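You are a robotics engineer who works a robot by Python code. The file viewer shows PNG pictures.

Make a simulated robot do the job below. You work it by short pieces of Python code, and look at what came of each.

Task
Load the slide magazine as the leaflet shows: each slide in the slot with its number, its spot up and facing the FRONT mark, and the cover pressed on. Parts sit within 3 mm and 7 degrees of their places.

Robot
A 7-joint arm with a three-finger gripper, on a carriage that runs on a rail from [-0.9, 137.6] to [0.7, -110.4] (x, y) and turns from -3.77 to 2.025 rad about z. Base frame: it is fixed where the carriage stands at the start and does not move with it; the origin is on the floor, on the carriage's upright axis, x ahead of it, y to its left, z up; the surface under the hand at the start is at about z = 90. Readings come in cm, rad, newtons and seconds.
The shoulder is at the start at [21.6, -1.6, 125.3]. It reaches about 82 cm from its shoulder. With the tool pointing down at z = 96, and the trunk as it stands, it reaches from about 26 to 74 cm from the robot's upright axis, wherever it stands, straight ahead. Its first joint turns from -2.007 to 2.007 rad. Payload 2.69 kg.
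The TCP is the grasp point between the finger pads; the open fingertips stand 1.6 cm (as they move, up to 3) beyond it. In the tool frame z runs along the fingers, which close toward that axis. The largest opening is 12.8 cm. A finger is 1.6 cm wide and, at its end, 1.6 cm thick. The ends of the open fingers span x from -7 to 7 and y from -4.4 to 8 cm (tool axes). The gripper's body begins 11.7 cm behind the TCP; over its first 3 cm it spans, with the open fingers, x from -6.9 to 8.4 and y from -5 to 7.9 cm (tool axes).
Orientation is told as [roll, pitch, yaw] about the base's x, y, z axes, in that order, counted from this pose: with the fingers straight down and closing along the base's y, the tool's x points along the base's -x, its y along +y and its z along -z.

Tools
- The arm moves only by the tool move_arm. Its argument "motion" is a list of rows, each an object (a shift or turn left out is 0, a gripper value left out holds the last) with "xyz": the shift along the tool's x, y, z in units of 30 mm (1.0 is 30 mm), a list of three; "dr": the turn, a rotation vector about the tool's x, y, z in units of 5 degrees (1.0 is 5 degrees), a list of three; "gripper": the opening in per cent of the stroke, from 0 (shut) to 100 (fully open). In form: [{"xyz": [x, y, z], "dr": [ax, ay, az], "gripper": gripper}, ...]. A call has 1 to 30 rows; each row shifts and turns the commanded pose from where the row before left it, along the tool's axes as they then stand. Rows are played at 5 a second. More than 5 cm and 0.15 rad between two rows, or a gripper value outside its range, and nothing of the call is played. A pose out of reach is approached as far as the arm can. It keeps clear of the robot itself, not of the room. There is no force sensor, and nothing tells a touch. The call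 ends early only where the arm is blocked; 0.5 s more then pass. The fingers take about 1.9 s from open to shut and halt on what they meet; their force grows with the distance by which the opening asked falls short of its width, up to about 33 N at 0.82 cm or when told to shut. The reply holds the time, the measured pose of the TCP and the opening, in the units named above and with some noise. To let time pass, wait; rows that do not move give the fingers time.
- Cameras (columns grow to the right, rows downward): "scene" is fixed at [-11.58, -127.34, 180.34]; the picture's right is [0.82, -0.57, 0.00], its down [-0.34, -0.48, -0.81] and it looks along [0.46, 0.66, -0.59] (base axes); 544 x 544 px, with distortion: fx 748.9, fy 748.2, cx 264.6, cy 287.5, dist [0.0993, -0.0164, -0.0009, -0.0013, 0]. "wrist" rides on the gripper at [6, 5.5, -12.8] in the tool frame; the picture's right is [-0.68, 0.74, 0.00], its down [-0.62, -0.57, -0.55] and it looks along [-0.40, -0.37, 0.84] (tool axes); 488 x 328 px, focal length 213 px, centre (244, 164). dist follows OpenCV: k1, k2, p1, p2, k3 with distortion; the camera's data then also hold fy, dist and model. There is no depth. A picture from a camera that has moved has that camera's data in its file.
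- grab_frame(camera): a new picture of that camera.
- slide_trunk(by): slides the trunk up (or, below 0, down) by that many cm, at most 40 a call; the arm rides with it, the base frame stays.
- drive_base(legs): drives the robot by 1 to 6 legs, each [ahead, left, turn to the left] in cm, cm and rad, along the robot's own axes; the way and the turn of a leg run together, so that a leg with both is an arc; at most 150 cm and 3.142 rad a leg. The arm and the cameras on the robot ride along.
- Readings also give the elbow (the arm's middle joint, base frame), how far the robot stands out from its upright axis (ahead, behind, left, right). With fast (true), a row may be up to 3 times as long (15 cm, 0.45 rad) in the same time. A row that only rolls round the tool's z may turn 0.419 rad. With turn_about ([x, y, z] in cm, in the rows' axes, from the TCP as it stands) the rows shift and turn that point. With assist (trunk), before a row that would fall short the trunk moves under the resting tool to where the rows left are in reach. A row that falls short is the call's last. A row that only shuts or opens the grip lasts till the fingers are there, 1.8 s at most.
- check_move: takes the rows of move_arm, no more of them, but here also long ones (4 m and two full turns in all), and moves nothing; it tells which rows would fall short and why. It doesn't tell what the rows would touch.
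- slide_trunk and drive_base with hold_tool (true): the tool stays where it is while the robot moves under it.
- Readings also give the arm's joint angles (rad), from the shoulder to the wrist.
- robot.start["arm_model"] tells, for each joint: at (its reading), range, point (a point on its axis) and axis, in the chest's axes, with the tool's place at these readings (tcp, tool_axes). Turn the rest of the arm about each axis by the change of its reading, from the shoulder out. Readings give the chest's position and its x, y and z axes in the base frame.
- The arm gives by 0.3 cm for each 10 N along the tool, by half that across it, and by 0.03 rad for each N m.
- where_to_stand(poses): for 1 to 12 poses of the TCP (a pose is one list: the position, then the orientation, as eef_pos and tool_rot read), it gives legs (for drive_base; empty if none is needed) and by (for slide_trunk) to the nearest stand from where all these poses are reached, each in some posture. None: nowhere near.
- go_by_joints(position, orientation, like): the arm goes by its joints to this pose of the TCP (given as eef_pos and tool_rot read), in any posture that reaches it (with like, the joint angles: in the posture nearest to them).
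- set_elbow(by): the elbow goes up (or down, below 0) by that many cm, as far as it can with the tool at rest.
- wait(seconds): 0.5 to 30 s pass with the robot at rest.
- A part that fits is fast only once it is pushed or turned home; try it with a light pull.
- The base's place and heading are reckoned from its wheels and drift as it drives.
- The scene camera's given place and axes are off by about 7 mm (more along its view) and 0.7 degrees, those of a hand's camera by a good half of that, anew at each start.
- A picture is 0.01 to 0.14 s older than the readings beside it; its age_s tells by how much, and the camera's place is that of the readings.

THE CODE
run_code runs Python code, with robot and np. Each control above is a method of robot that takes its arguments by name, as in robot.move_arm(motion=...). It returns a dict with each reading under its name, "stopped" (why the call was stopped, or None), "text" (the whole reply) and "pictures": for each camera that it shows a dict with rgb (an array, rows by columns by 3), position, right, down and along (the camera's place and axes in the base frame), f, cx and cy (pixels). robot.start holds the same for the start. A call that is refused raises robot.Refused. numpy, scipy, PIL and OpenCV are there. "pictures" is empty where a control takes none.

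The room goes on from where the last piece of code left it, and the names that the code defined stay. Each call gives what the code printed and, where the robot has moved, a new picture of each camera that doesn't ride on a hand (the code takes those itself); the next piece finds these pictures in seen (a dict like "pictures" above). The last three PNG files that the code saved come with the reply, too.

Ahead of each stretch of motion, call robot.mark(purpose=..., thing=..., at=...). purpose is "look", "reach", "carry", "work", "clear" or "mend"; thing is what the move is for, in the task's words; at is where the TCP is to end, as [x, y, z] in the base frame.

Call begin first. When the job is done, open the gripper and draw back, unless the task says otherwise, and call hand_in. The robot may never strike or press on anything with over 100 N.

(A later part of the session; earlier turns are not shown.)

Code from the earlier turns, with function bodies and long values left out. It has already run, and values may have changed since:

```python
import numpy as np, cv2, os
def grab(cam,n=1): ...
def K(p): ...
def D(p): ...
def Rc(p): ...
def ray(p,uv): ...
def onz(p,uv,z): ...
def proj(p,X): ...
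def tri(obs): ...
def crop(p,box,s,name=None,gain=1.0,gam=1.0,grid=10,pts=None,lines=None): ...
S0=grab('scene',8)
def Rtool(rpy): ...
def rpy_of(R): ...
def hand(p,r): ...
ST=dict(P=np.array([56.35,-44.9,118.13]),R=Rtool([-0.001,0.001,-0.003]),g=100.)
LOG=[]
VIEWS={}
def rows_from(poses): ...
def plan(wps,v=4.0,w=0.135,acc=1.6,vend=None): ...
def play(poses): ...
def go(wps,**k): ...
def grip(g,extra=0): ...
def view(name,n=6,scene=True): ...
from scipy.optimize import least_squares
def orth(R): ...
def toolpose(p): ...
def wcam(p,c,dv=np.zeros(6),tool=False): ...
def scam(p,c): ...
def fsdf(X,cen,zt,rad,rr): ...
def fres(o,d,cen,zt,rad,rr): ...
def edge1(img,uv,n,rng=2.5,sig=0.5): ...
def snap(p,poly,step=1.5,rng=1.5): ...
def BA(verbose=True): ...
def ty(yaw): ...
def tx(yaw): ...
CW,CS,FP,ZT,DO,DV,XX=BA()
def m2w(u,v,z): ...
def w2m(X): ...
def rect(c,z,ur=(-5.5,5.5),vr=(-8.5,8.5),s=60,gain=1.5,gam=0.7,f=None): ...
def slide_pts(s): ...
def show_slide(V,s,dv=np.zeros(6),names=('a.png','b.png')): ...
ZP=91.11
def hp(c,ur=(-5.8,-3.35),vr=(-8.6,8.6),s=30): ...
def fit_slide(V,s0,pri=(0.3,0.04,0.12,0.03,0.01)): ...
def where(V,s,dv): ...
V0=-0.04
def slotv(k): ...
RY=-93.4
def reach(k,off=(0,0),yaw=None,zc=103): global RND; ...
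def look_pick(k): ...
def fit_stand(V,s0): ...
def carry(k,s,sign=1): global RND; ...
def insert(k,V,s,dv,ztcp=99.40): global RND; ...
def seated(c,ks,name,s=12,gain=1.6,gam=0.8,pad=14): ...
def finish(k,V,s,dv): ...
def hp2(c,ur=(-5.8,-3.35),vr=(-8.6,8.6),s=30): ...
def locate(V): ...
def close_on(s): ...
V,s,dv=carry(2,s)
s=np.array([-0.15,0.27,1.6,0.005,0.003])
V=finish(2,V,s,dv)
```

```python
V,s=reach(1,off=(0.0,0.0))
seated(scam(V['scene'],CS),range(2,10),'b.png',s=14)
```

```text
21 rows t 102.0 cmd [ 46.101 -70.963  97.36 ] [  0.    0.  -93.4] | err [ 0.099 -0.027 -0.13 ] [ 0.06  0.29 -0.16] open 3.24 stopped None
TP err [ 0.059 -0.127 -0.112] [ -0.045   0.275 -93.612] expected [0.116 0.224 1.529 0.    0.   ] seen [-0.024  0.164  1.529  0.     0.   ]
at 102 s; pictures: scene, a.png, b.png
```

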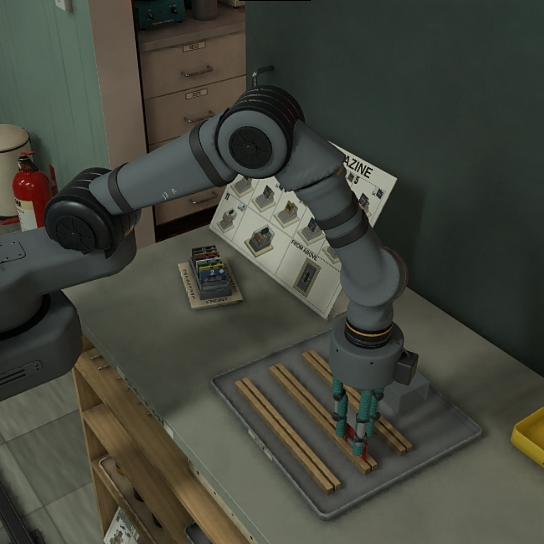

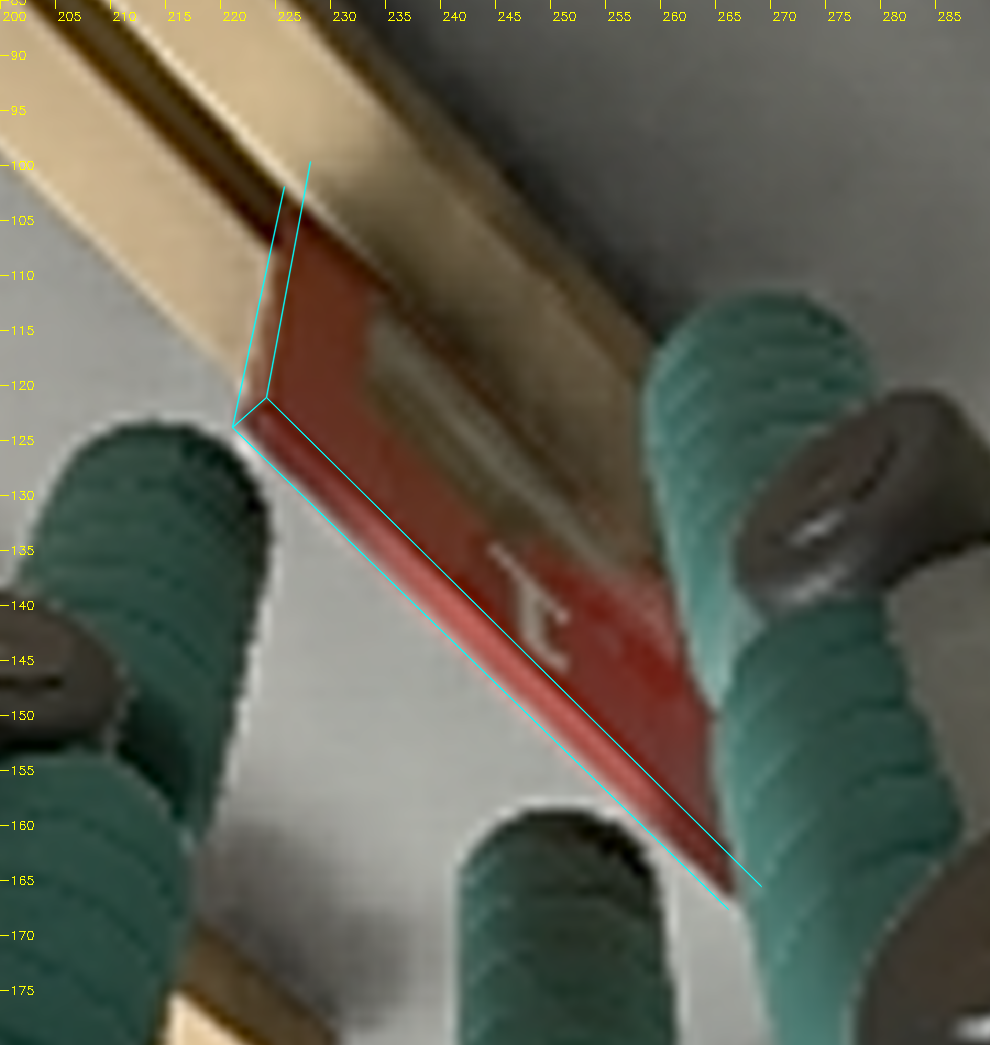

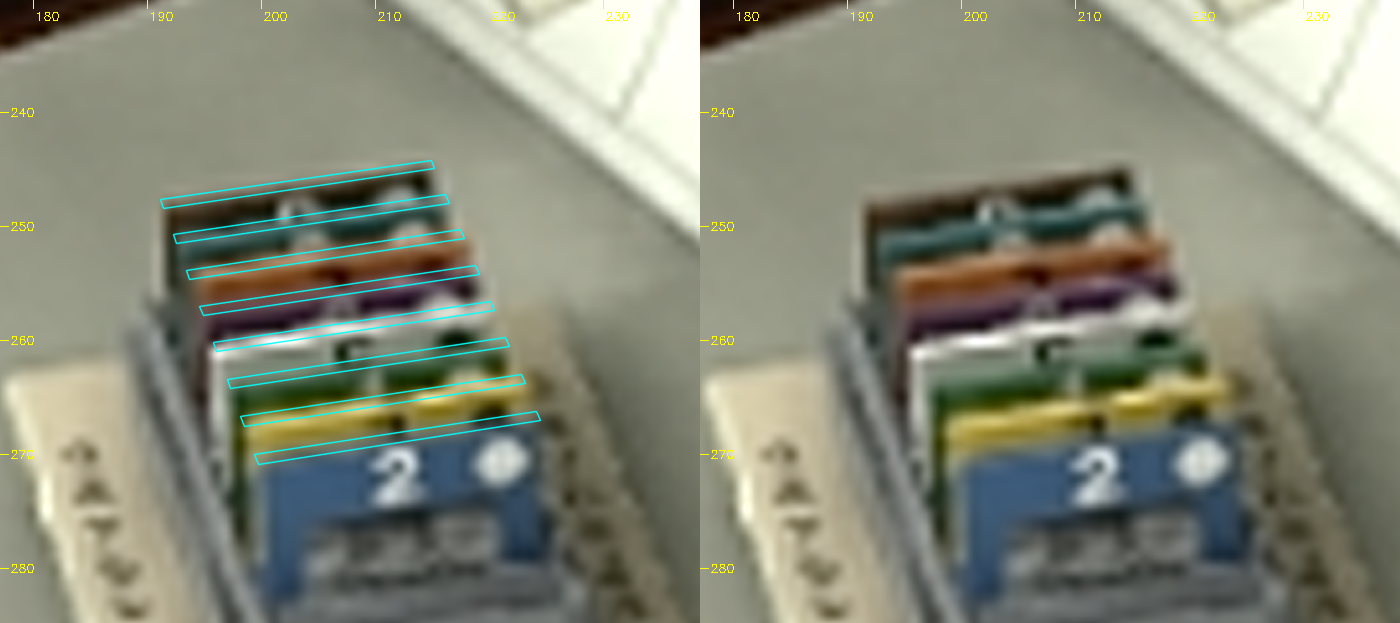

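```python
s=close_on(s)
V,s,dv=carry(1,s)
crop(V,(175,0,385,160),6.5,'c.png',gain=1.8)
```

```text
2 rows t 103.1 cmd [ 45.985 -70.956  97.36 ] [  0.    0.  -93.4] | err [ 0.135 -0.144 -0.06 ] [ 0.11  0.29 -0.16] open 0.87 stopped None
gripped [0.016 0.27  1.576 0.    0.   ]
18 rows t 107.1 cmd [ 50.959 -23.239 101.25 ] [  0.    0.  -19.7] | err [ 0.221 -0.051 -0.03 ] [ 0.46  0.17 -0.41] open 0.87 stopped None
slide in hand [-0.159  0.29   1.653  0.016 -0.007] dv [-0.023 -0.068 -0.043  0.     0.    -0.001] 0.93 
bottom [ 0.277 -4.949 94.602] top [ 0.26  -4.905 99.602] yaw -0.27 target v -4.84
at 107 s; pictures: scene, a.png, b.png, c.png
```

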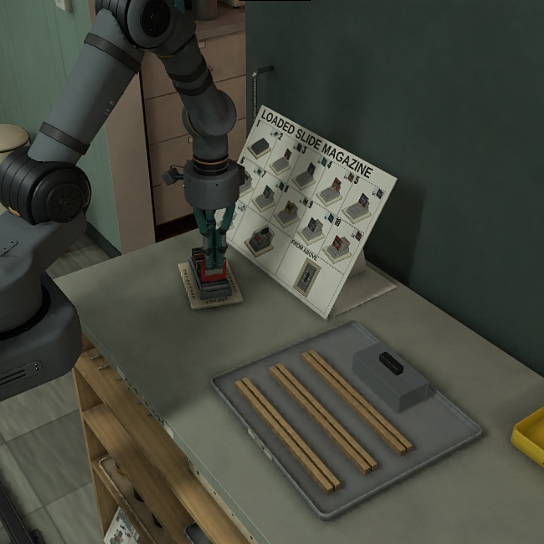

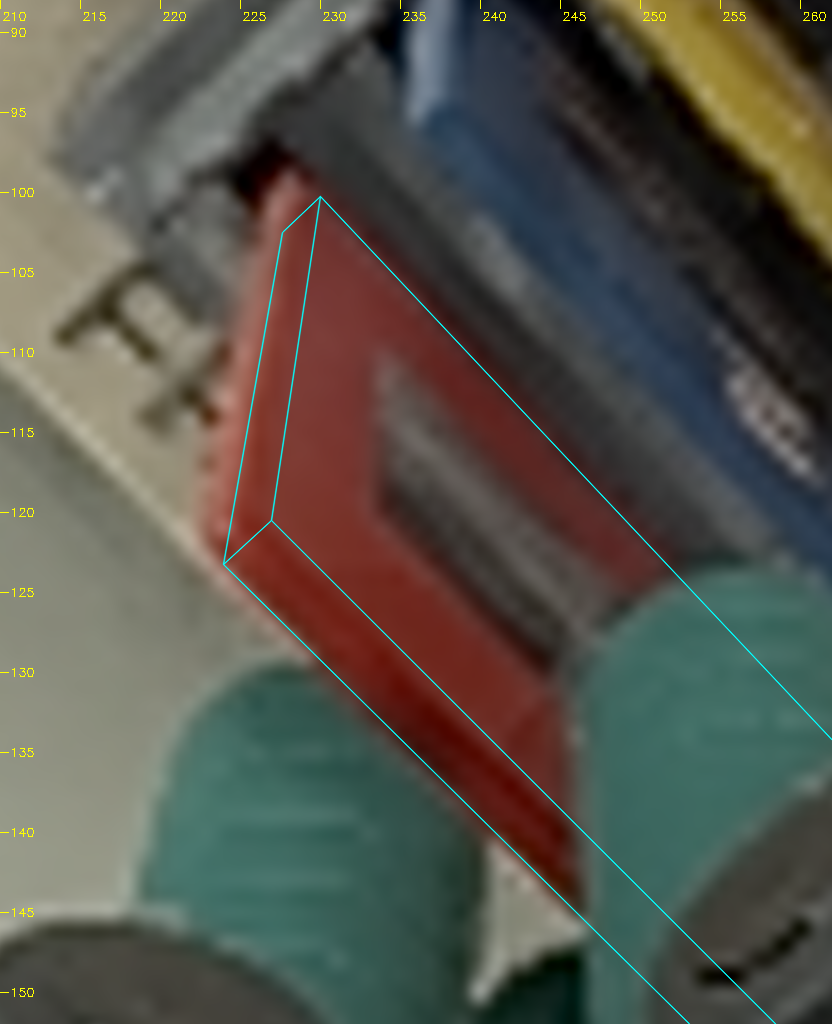

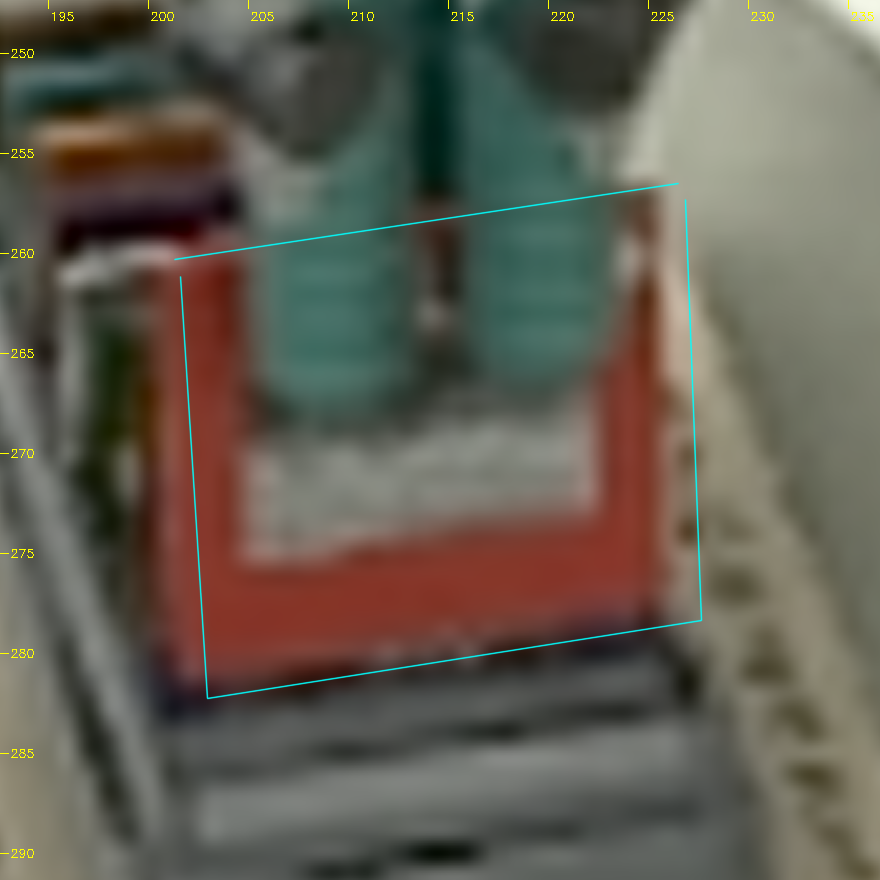

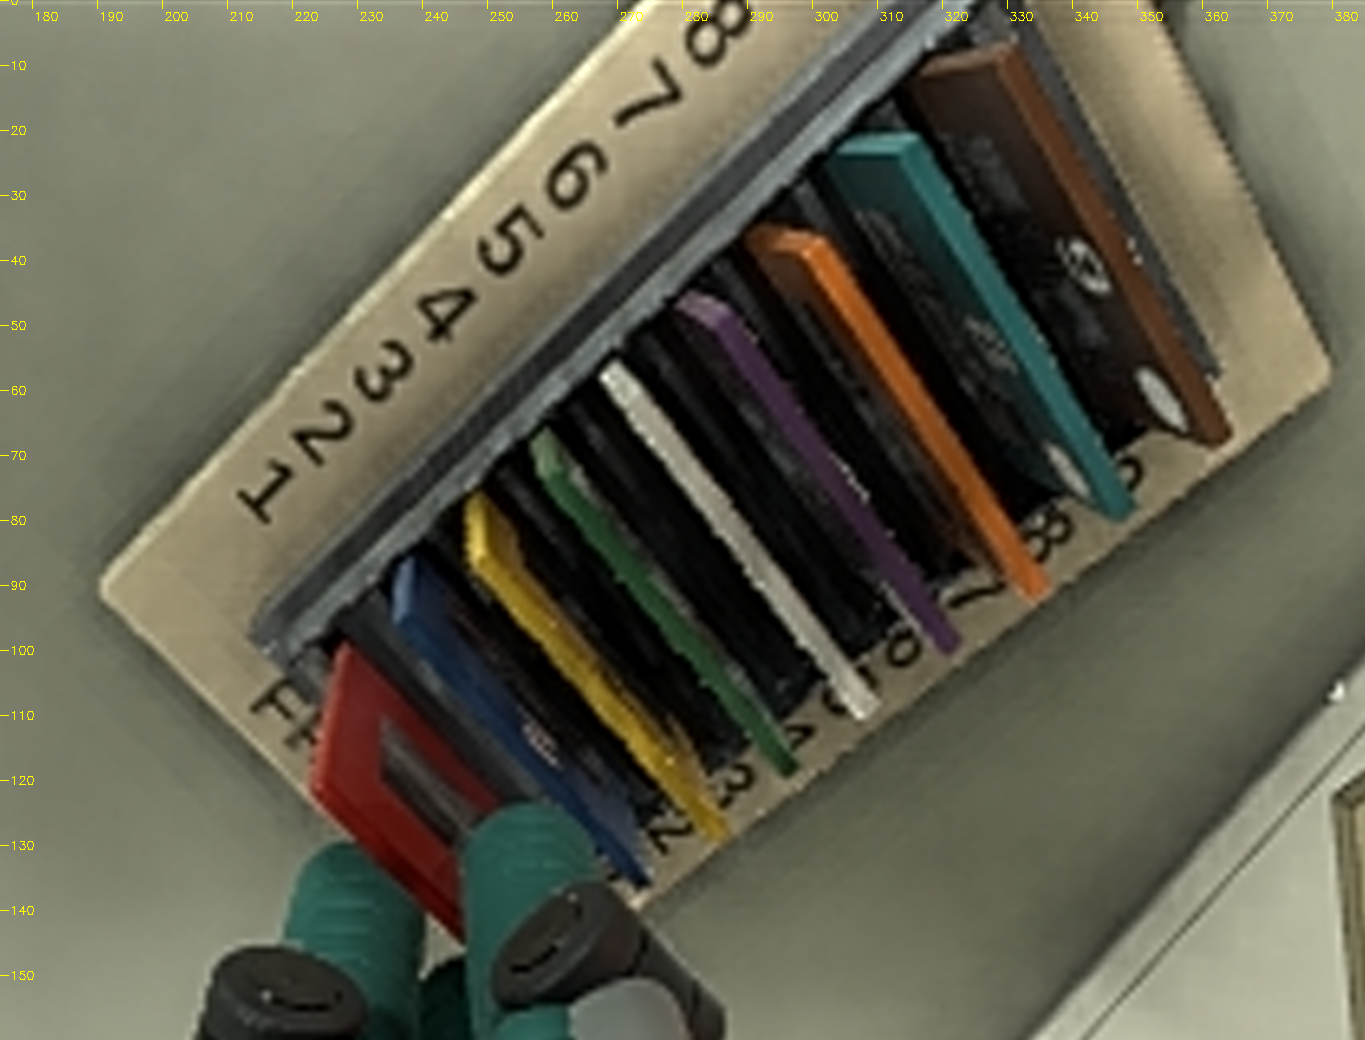

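```python
s=np.array([0.016,0.27,1.6,0.003,0.0]);print(where(V,s,dv))
V,dv,b=insert(1,V,s,dv,99.40)
show_slide(V,s,dv)
```

```text
(array([ 0.065, -4.903, 94.656]), array([ 0.085, -4.925, 99.656]), np.float64(-0.27089012464824264))
3 rows t 108.1 cmd [ 50.913 -23.155  99.396] [  0.    0.  -19.7] | err [ 0.087 -0.155  0.064] [ 0.34 -0.29 -0.3 ] open 0.87 stopped None
in slot: bottom [ 0.096 -4.85  92.825] top [ 0.075 -4.859 97.825] 0.91 tip z 96.71
at 108 s; pictures: scene, a.png, b.png
```

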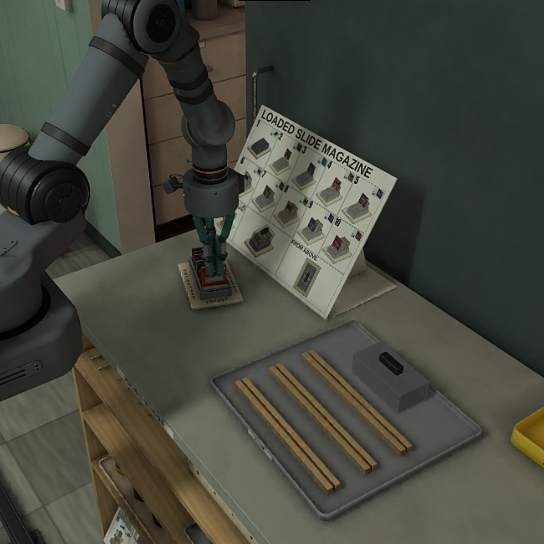

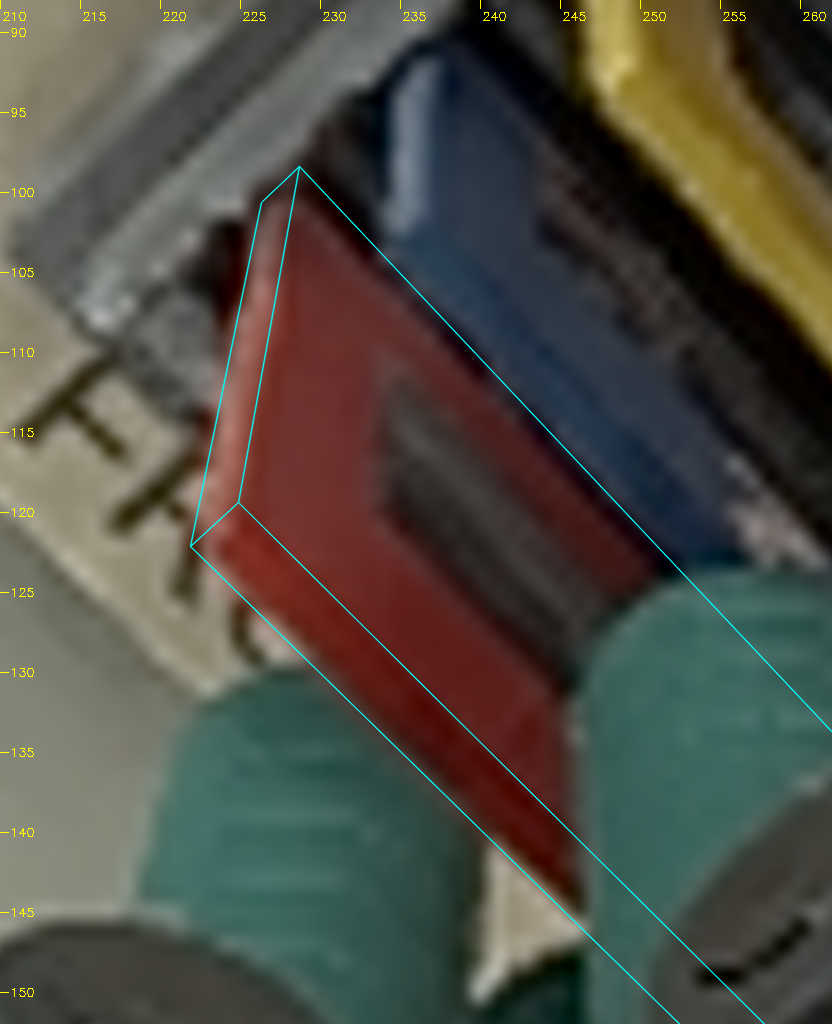

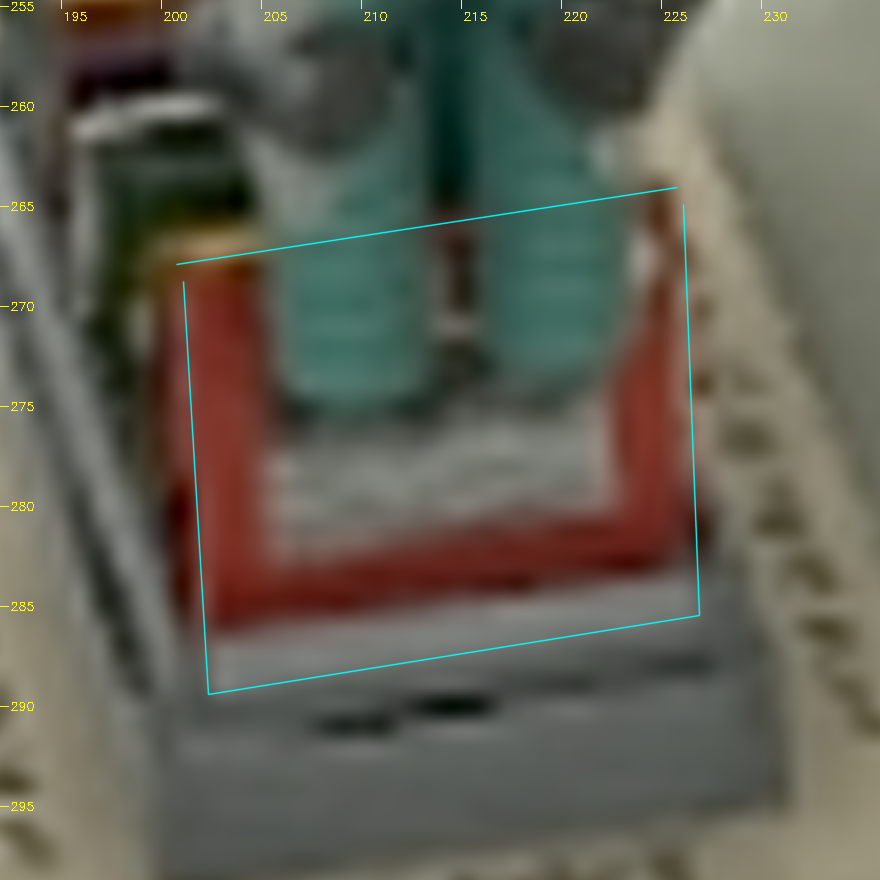

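```python
robot.mark(purpose='clear',thing='slide 1',at=[ST['P'][0],ST['P'][1],103])
grip(12)
V=view('h1',8);V['TP']=toolpose(V)
dv,q=locate(V);seated(wcam(V,CW,dv),range(1,10),'c.png')
crop(VIEWS['b3'],(225,0,430,165),6.5,'a.png',gain=1.7,gam=0.8)
crop(V['scene'],(340,330,440,420),12,'b.png',gain=2.0)
```

```text
1 rows t 108.6 cmd [ 50.913 -23.155  99.396] [  0.    0.  -19.7] | err [ 0.067 -0.145  0.084] [ 0.34 -0.29 -0.3 ] open 1.52 stopped None
at 109 s; pictures: scene, c.png, a.png, b.png
```

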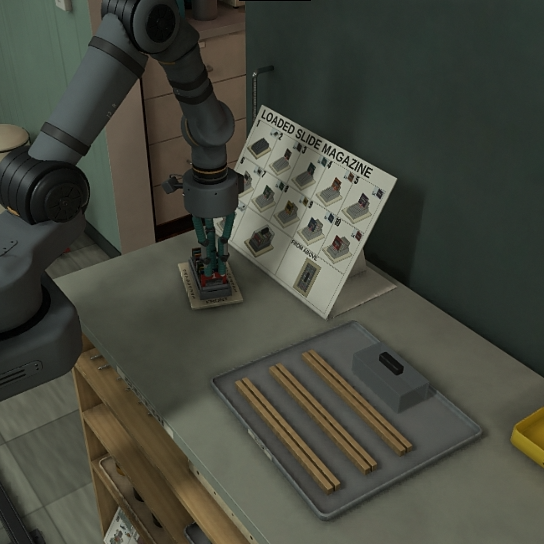

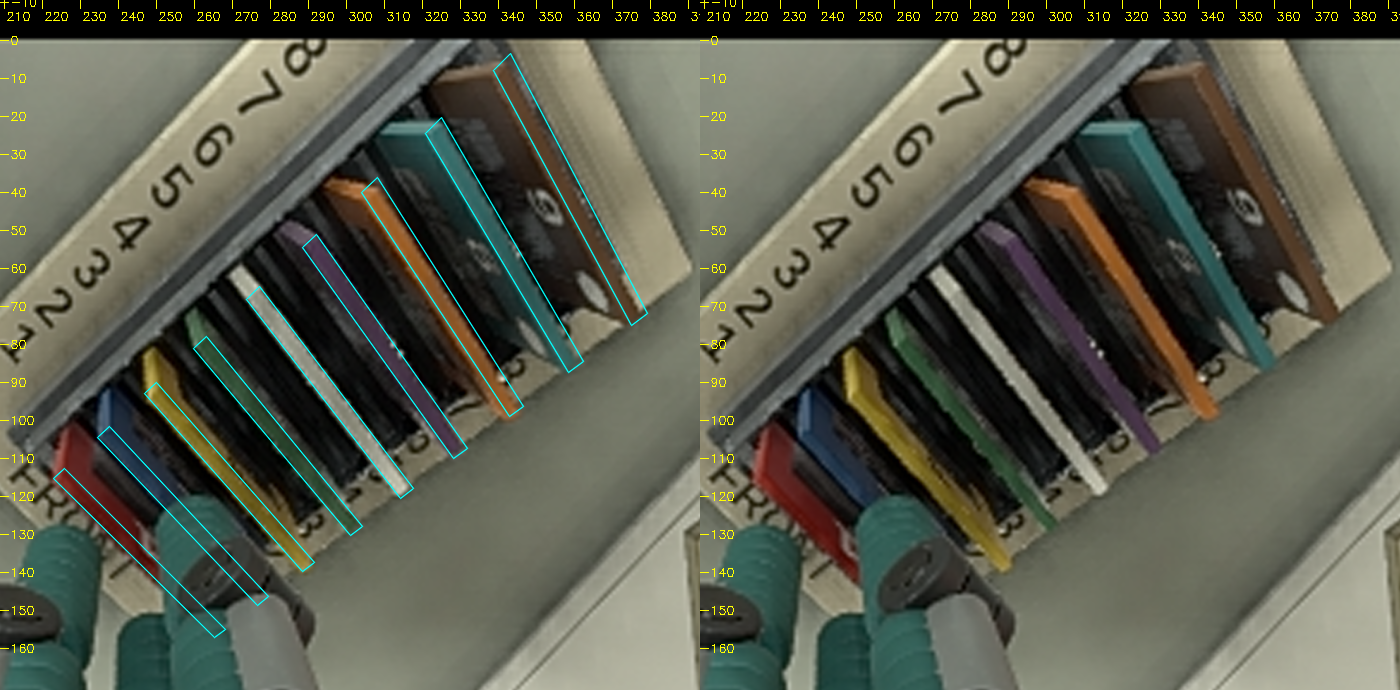

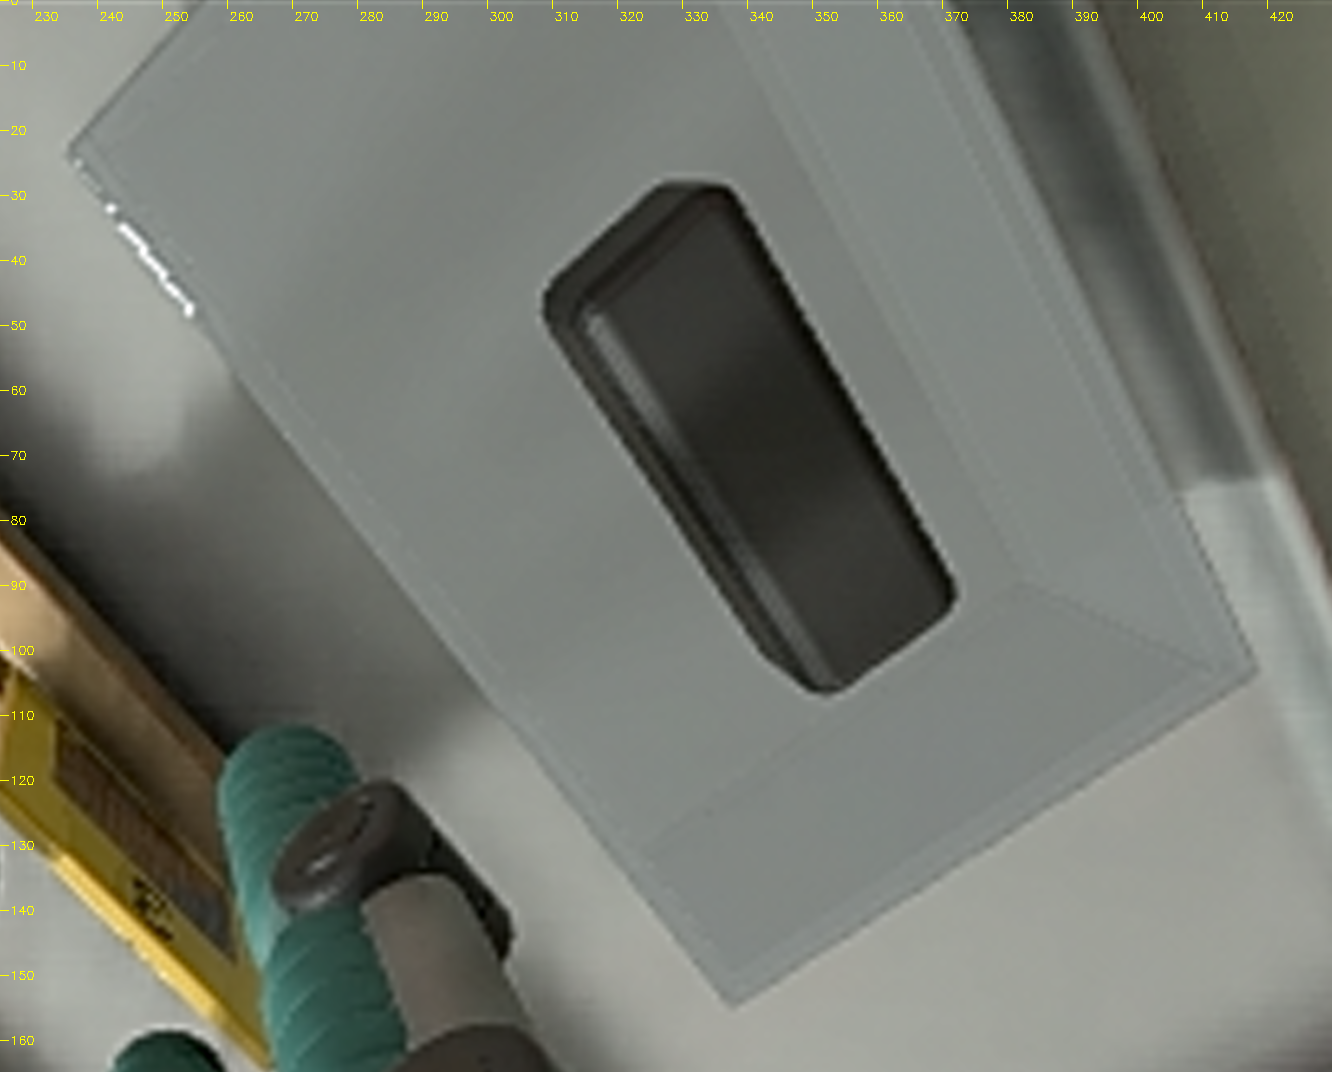

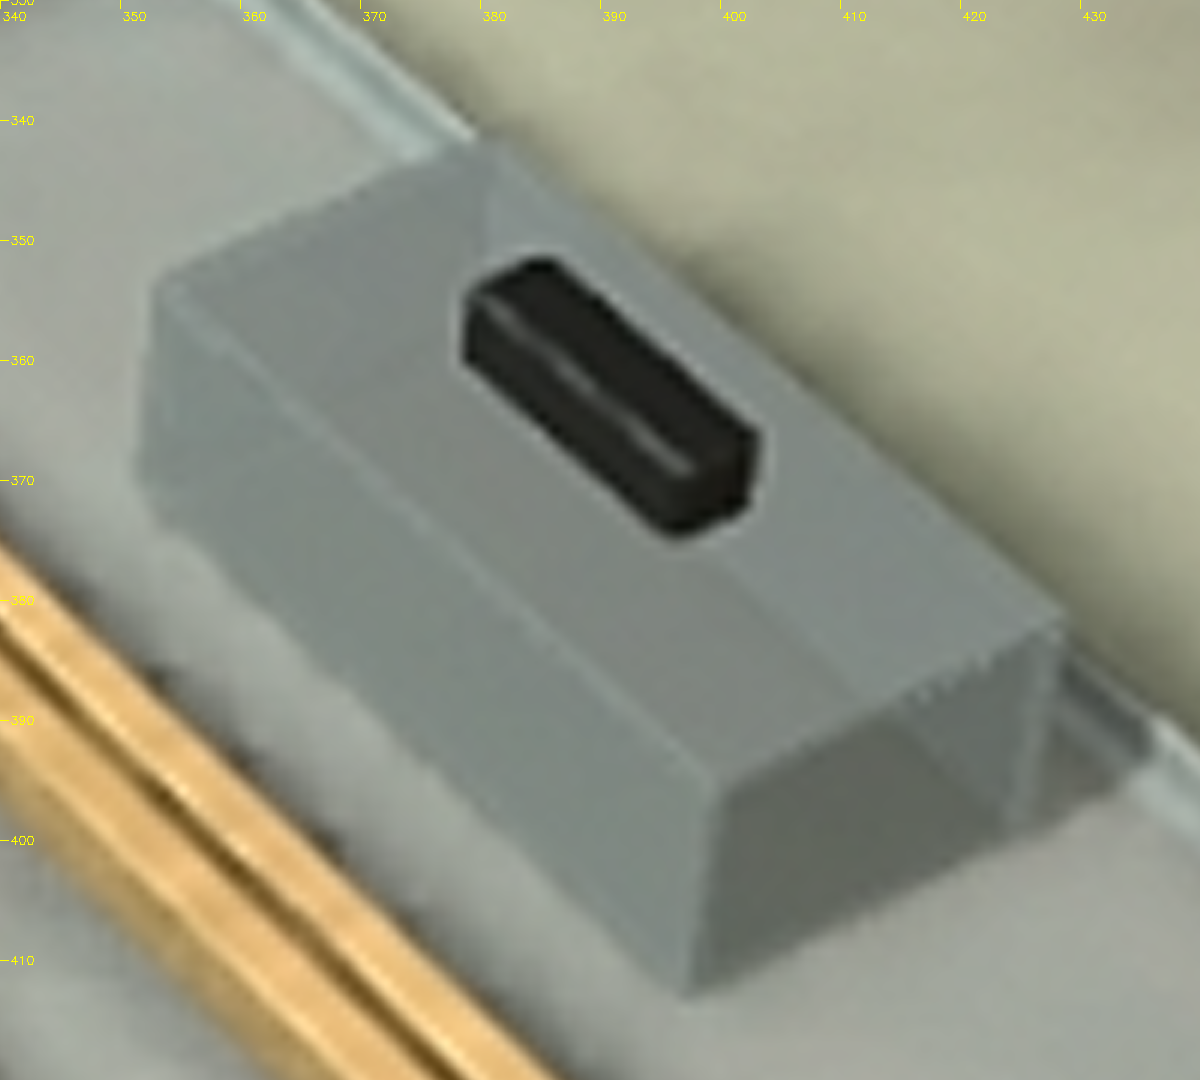

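```python
def cov(x,sx,sy,lv):
    # lv 0 rim, 1 top, 2 handle foot, 3 handle top
    cx,cy,a,W,L,z0,H,w,l,h=x
    W_,L_=(W,L) if lv<2 else (w,l)
    return np.array([cx,cy,z0+[0,H,H,H+h][lv]])+sx*W_/2*np.array([np.cos(a),np.sin(a),0])+sy*L_/2*np.array([-np.sin(a),np.cos(a),0])
CO=[('b3',-1,1,1,(235.3,23.3)),('b3',-1,-1,1,(337.8,155.2)),('b3',1,-1,1,(418.7,103.2)),
('S',-1,1,1,(353.2,353.5)),('S',1,1,1,(381.3,341)),('S',1,-1,1,(429,381.3)),('S',-1,-1,1,(400,395.8)),('S',-1,-1,0,(397,413.3)),('S',-1,1,0,(351.2,370.5)),('S',1,-1,0,(424.8,399.8)),
('a9',-1,-1,1,(400.3,81.3)),('a9',-1,-1,0,(376.3,72.5)),
('b3',1,1,3,(337,26.8)),('b3',1,-1,3,(373.5,92.5)),('b3',-1,-1,3,(351,108.5)),('b3',-1,1,2,(307,46.5)),
('S',1,1,3,(385,350.8)),('S',-1,1,3,(378.8,354.3)),('S',-1,1,2,(378.5,360)),('S',-1,-1,2,(396,375.7)),('S',1,-1,2,(402.3,372.5)),('S',1,-1,3,(403.5,366.2))]
def f(x):
    cams={'S':scam(S0,CS),'a9':wcam(VIEWS['a9'],CW,DV['a9']),'b3':wcam(VIEWS['b3'],CW,np.r_[x[10:13],0,0,0])}
    return np.r_[np.concatenate([(proj(cams[k],cov(x[:10],sx,sy,lv))[0]-uv)/(0.5 if lv<2 else 0.9) for k,sx,sy,lv,uv in CO]),x[10:13]/0.08,(x[5]-90.75)/0.1]
o=least_squares(f,np.r_[61.5,-62,-0.05,6.2,12.2,90.75,4,1.6,5,1.4,0,0,0]);CV=o.x[:10];print(o.x,np.degrees(o.x[2]),np.round(o.fun,1))
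# magazine body outline
def box(c,u,v,z): 
    p=proj(c,m2w(np.array([-u,u,u,-u]),V0+np.array([-v,-v,v,v]),np.full(4,z)));return [(p[i],p[(i+1)%4]) for i in range(4)]
Vf=VIEWS['f9'];cf=wcam(Vf,CW,locate(Vf)[0])
crop(Vf,(205,70,295,160),12,'a.png',gain=1.7,gam=0.7,grid=5,lines=box(cf,CV[3]/2,CV[4]/2,ZP)+box(cf,CV[3]/2,CV[4]/2,92.9))
cS=scam(S0,CS)
crop(S0,(180,245,245,310),16,'b.png',gain=1.9,gam=0.8,grid=5,lines=box(cS,CV[3]/2,CV[4]/2,ZP)+box(cS,CV[3]/2,CV[4]/2,92.9))
crop(VIEWS['d9'],(355,45,450,130),12,'c.png',gain=1.3,grid=0)
```

```text
[ 61.594 -62.405  -0.054   6.298  12.211  90.829   4.142   1.485   4.583   1.526  -0.075   0.067  -0.107] -3.097634461277212 [-0.1  0.   1.  -0.5 -0.8  0.5  0.  -0.6  0.2 -0.6  0.3 -0.5 -0.1 -1.1  0.6  0.3  0.7  0.8  2.4 -1.4 -0.2  0.2 -1.5  0.  -0.3  0.6  0.1 -0.4  0.5 -0.6 -1.
 -0.2  0.8  0.1  0.2 -0.4 -0.4  0.7 -0.2  0.5  0.3  0.5  0.1 -0.  -0.9  0.8 -1.3  0.8]
at 109 s; pictures: a.png, b.png, c.png
```

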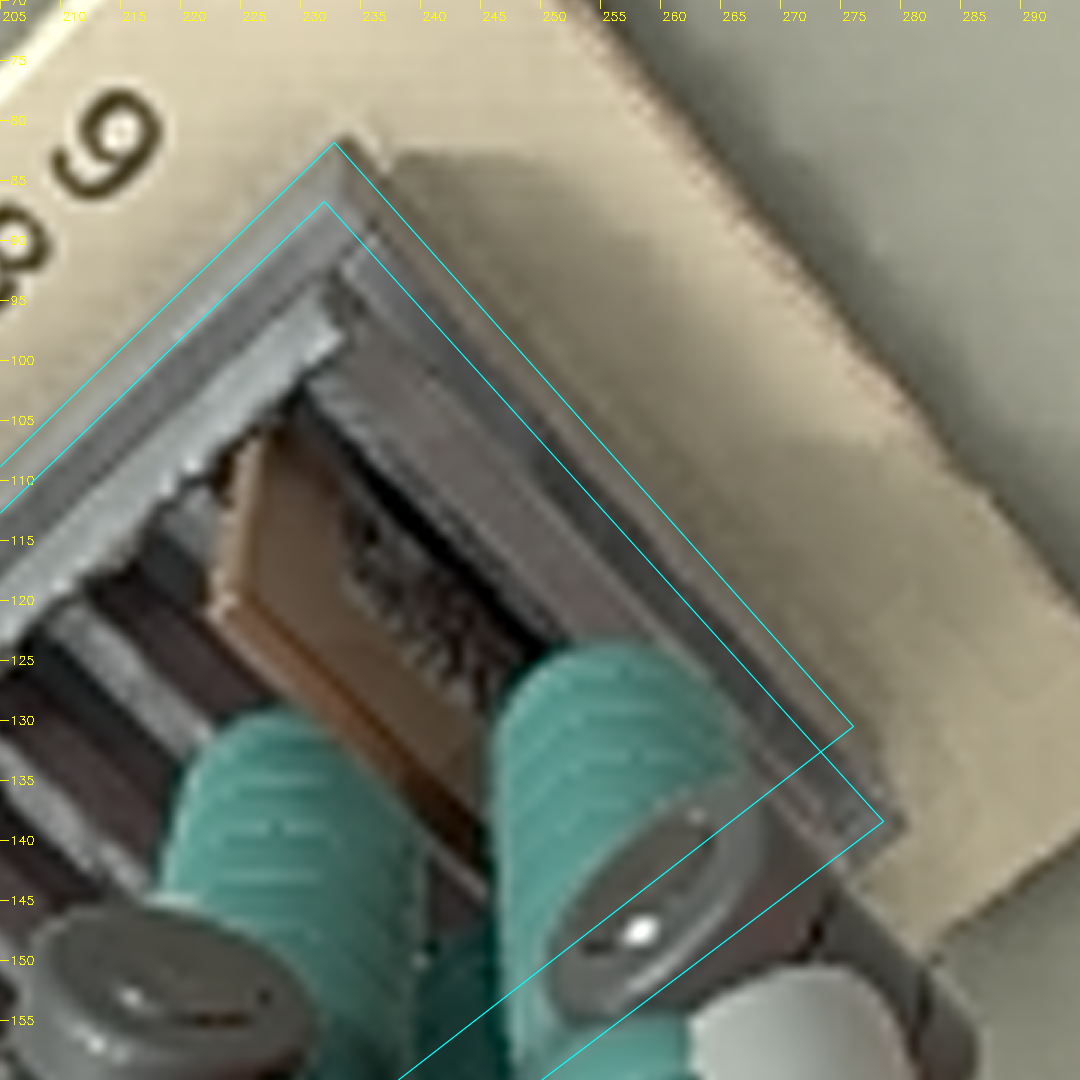

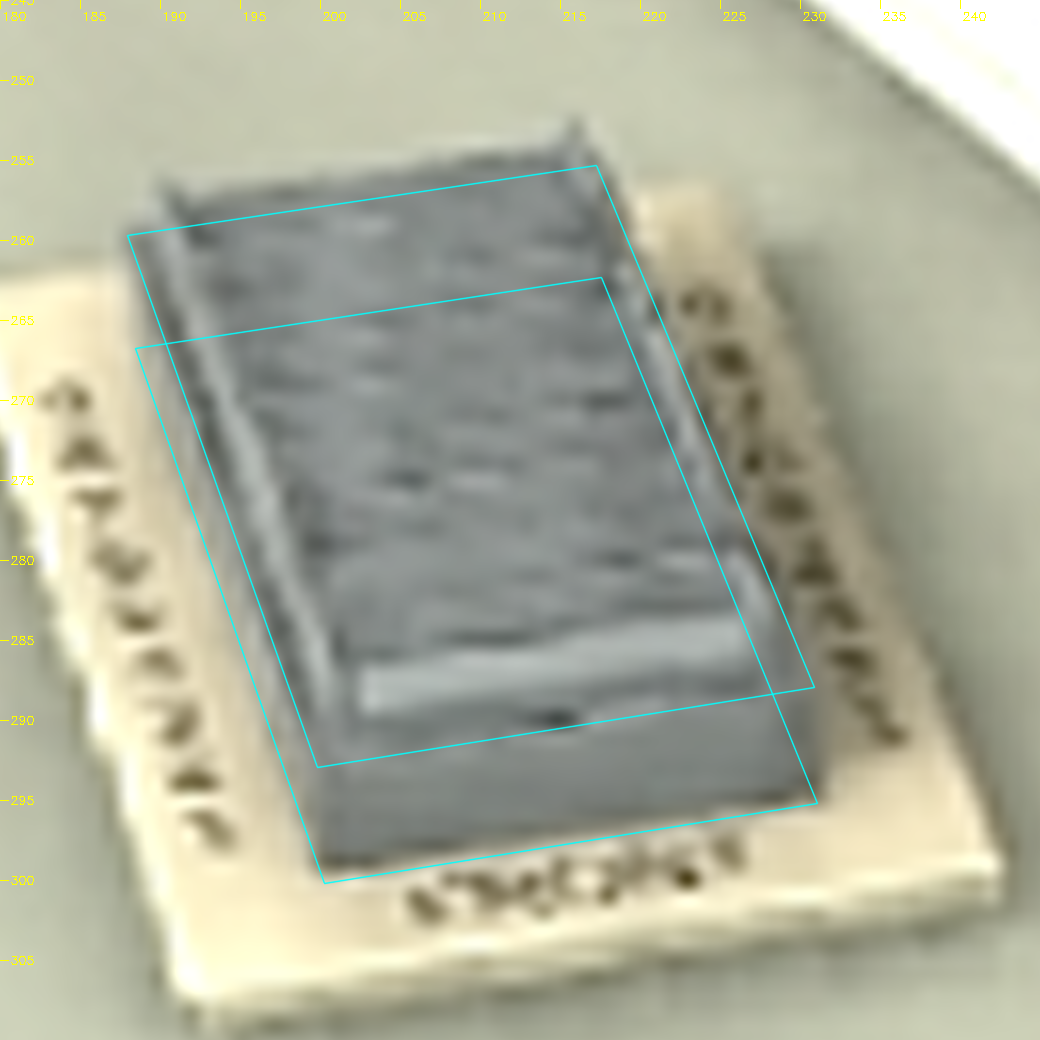

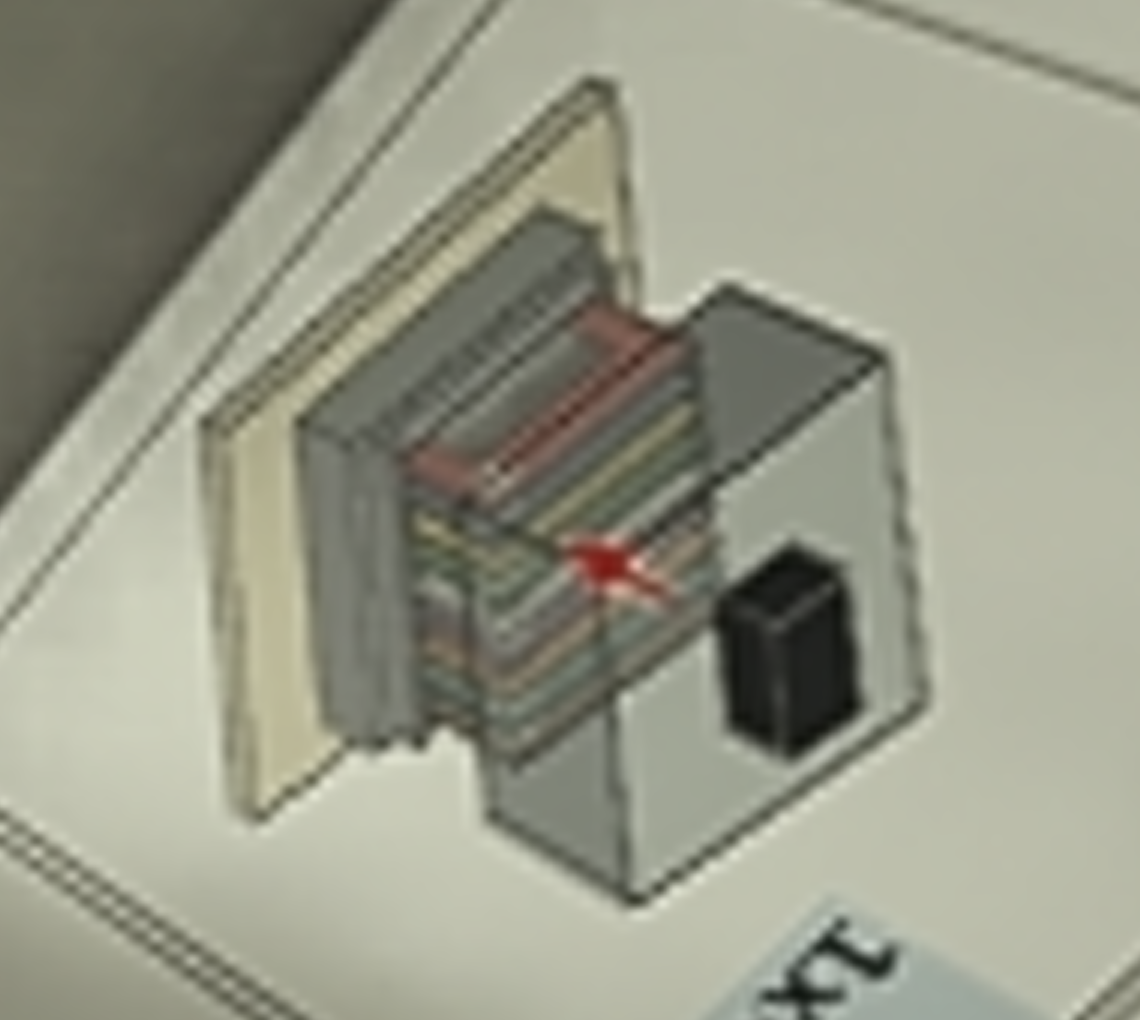

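```python
CY=90+np.degrees(CV[2])
c=np.r_[CV[:2],0]-0.517*ty(CY)+np.array([-0.05,0.05,0])
robot.mark(purpose='reach',thing='cover',at=[c[0],c[1],98.05])
P=ST['P'];y0=np.degrees(rpy_of(ST['R'])[2]);RND=2.5
pl=plan([([P[0],P[1],104],y0,12,2.5),([c[0],c[1],104.5],CY,38),([c[0],c[1],100.4],CY,38,3),([c[0],c[1],98.25],CY,38,1.2)])
ch=robot.check_move(motion=rows_from(pl))['text'];assert 'every row' in ch,ch
r=play(pl);print(r['joint angles'])
V=view('bC',10);V['TP']=toolpose(V);print(V['TP'][0]-ST['P'])
def cov_lines(c,F):
    L=[]
    for lv in range(4):
        p=proj(c,[F(sx,sy,lv) for sx,sy in [(-1,-1),(1,-1),(1,1),(-1,1)]]);L+=[(p[i],p[(i+1)%4]) for i in range(4)]
    return L
crop(V,(170,20,340,210),6.5,'a.png',gain=1.5,gam=0.8,lines=cov_lines(wcam(V,CW),lambda *a:cov(CV,*a)))
crop(V,(170,20,340,210),6.5,'c.png',gain=1.5,gam=0.8)
seated(scam(V['scene'],CS),range(1,10),'b.png',s=14)
```

```text
22 rows t 113.4 cmd [ 62.06  -62.383  98.25 ] [ 0.   0.  86.9] | err [-0.05   0.043 -0.23 ] [ 0.   -0.23 -0.44] open 4.79 stopped None
[0.354, 0.075, 1.002, 1.347, -0.241, 0.925, -2.19]
[-0.092 -0.059 -0.228]
at 114 s; pictures: scene, a.png, c.png, b.png
```

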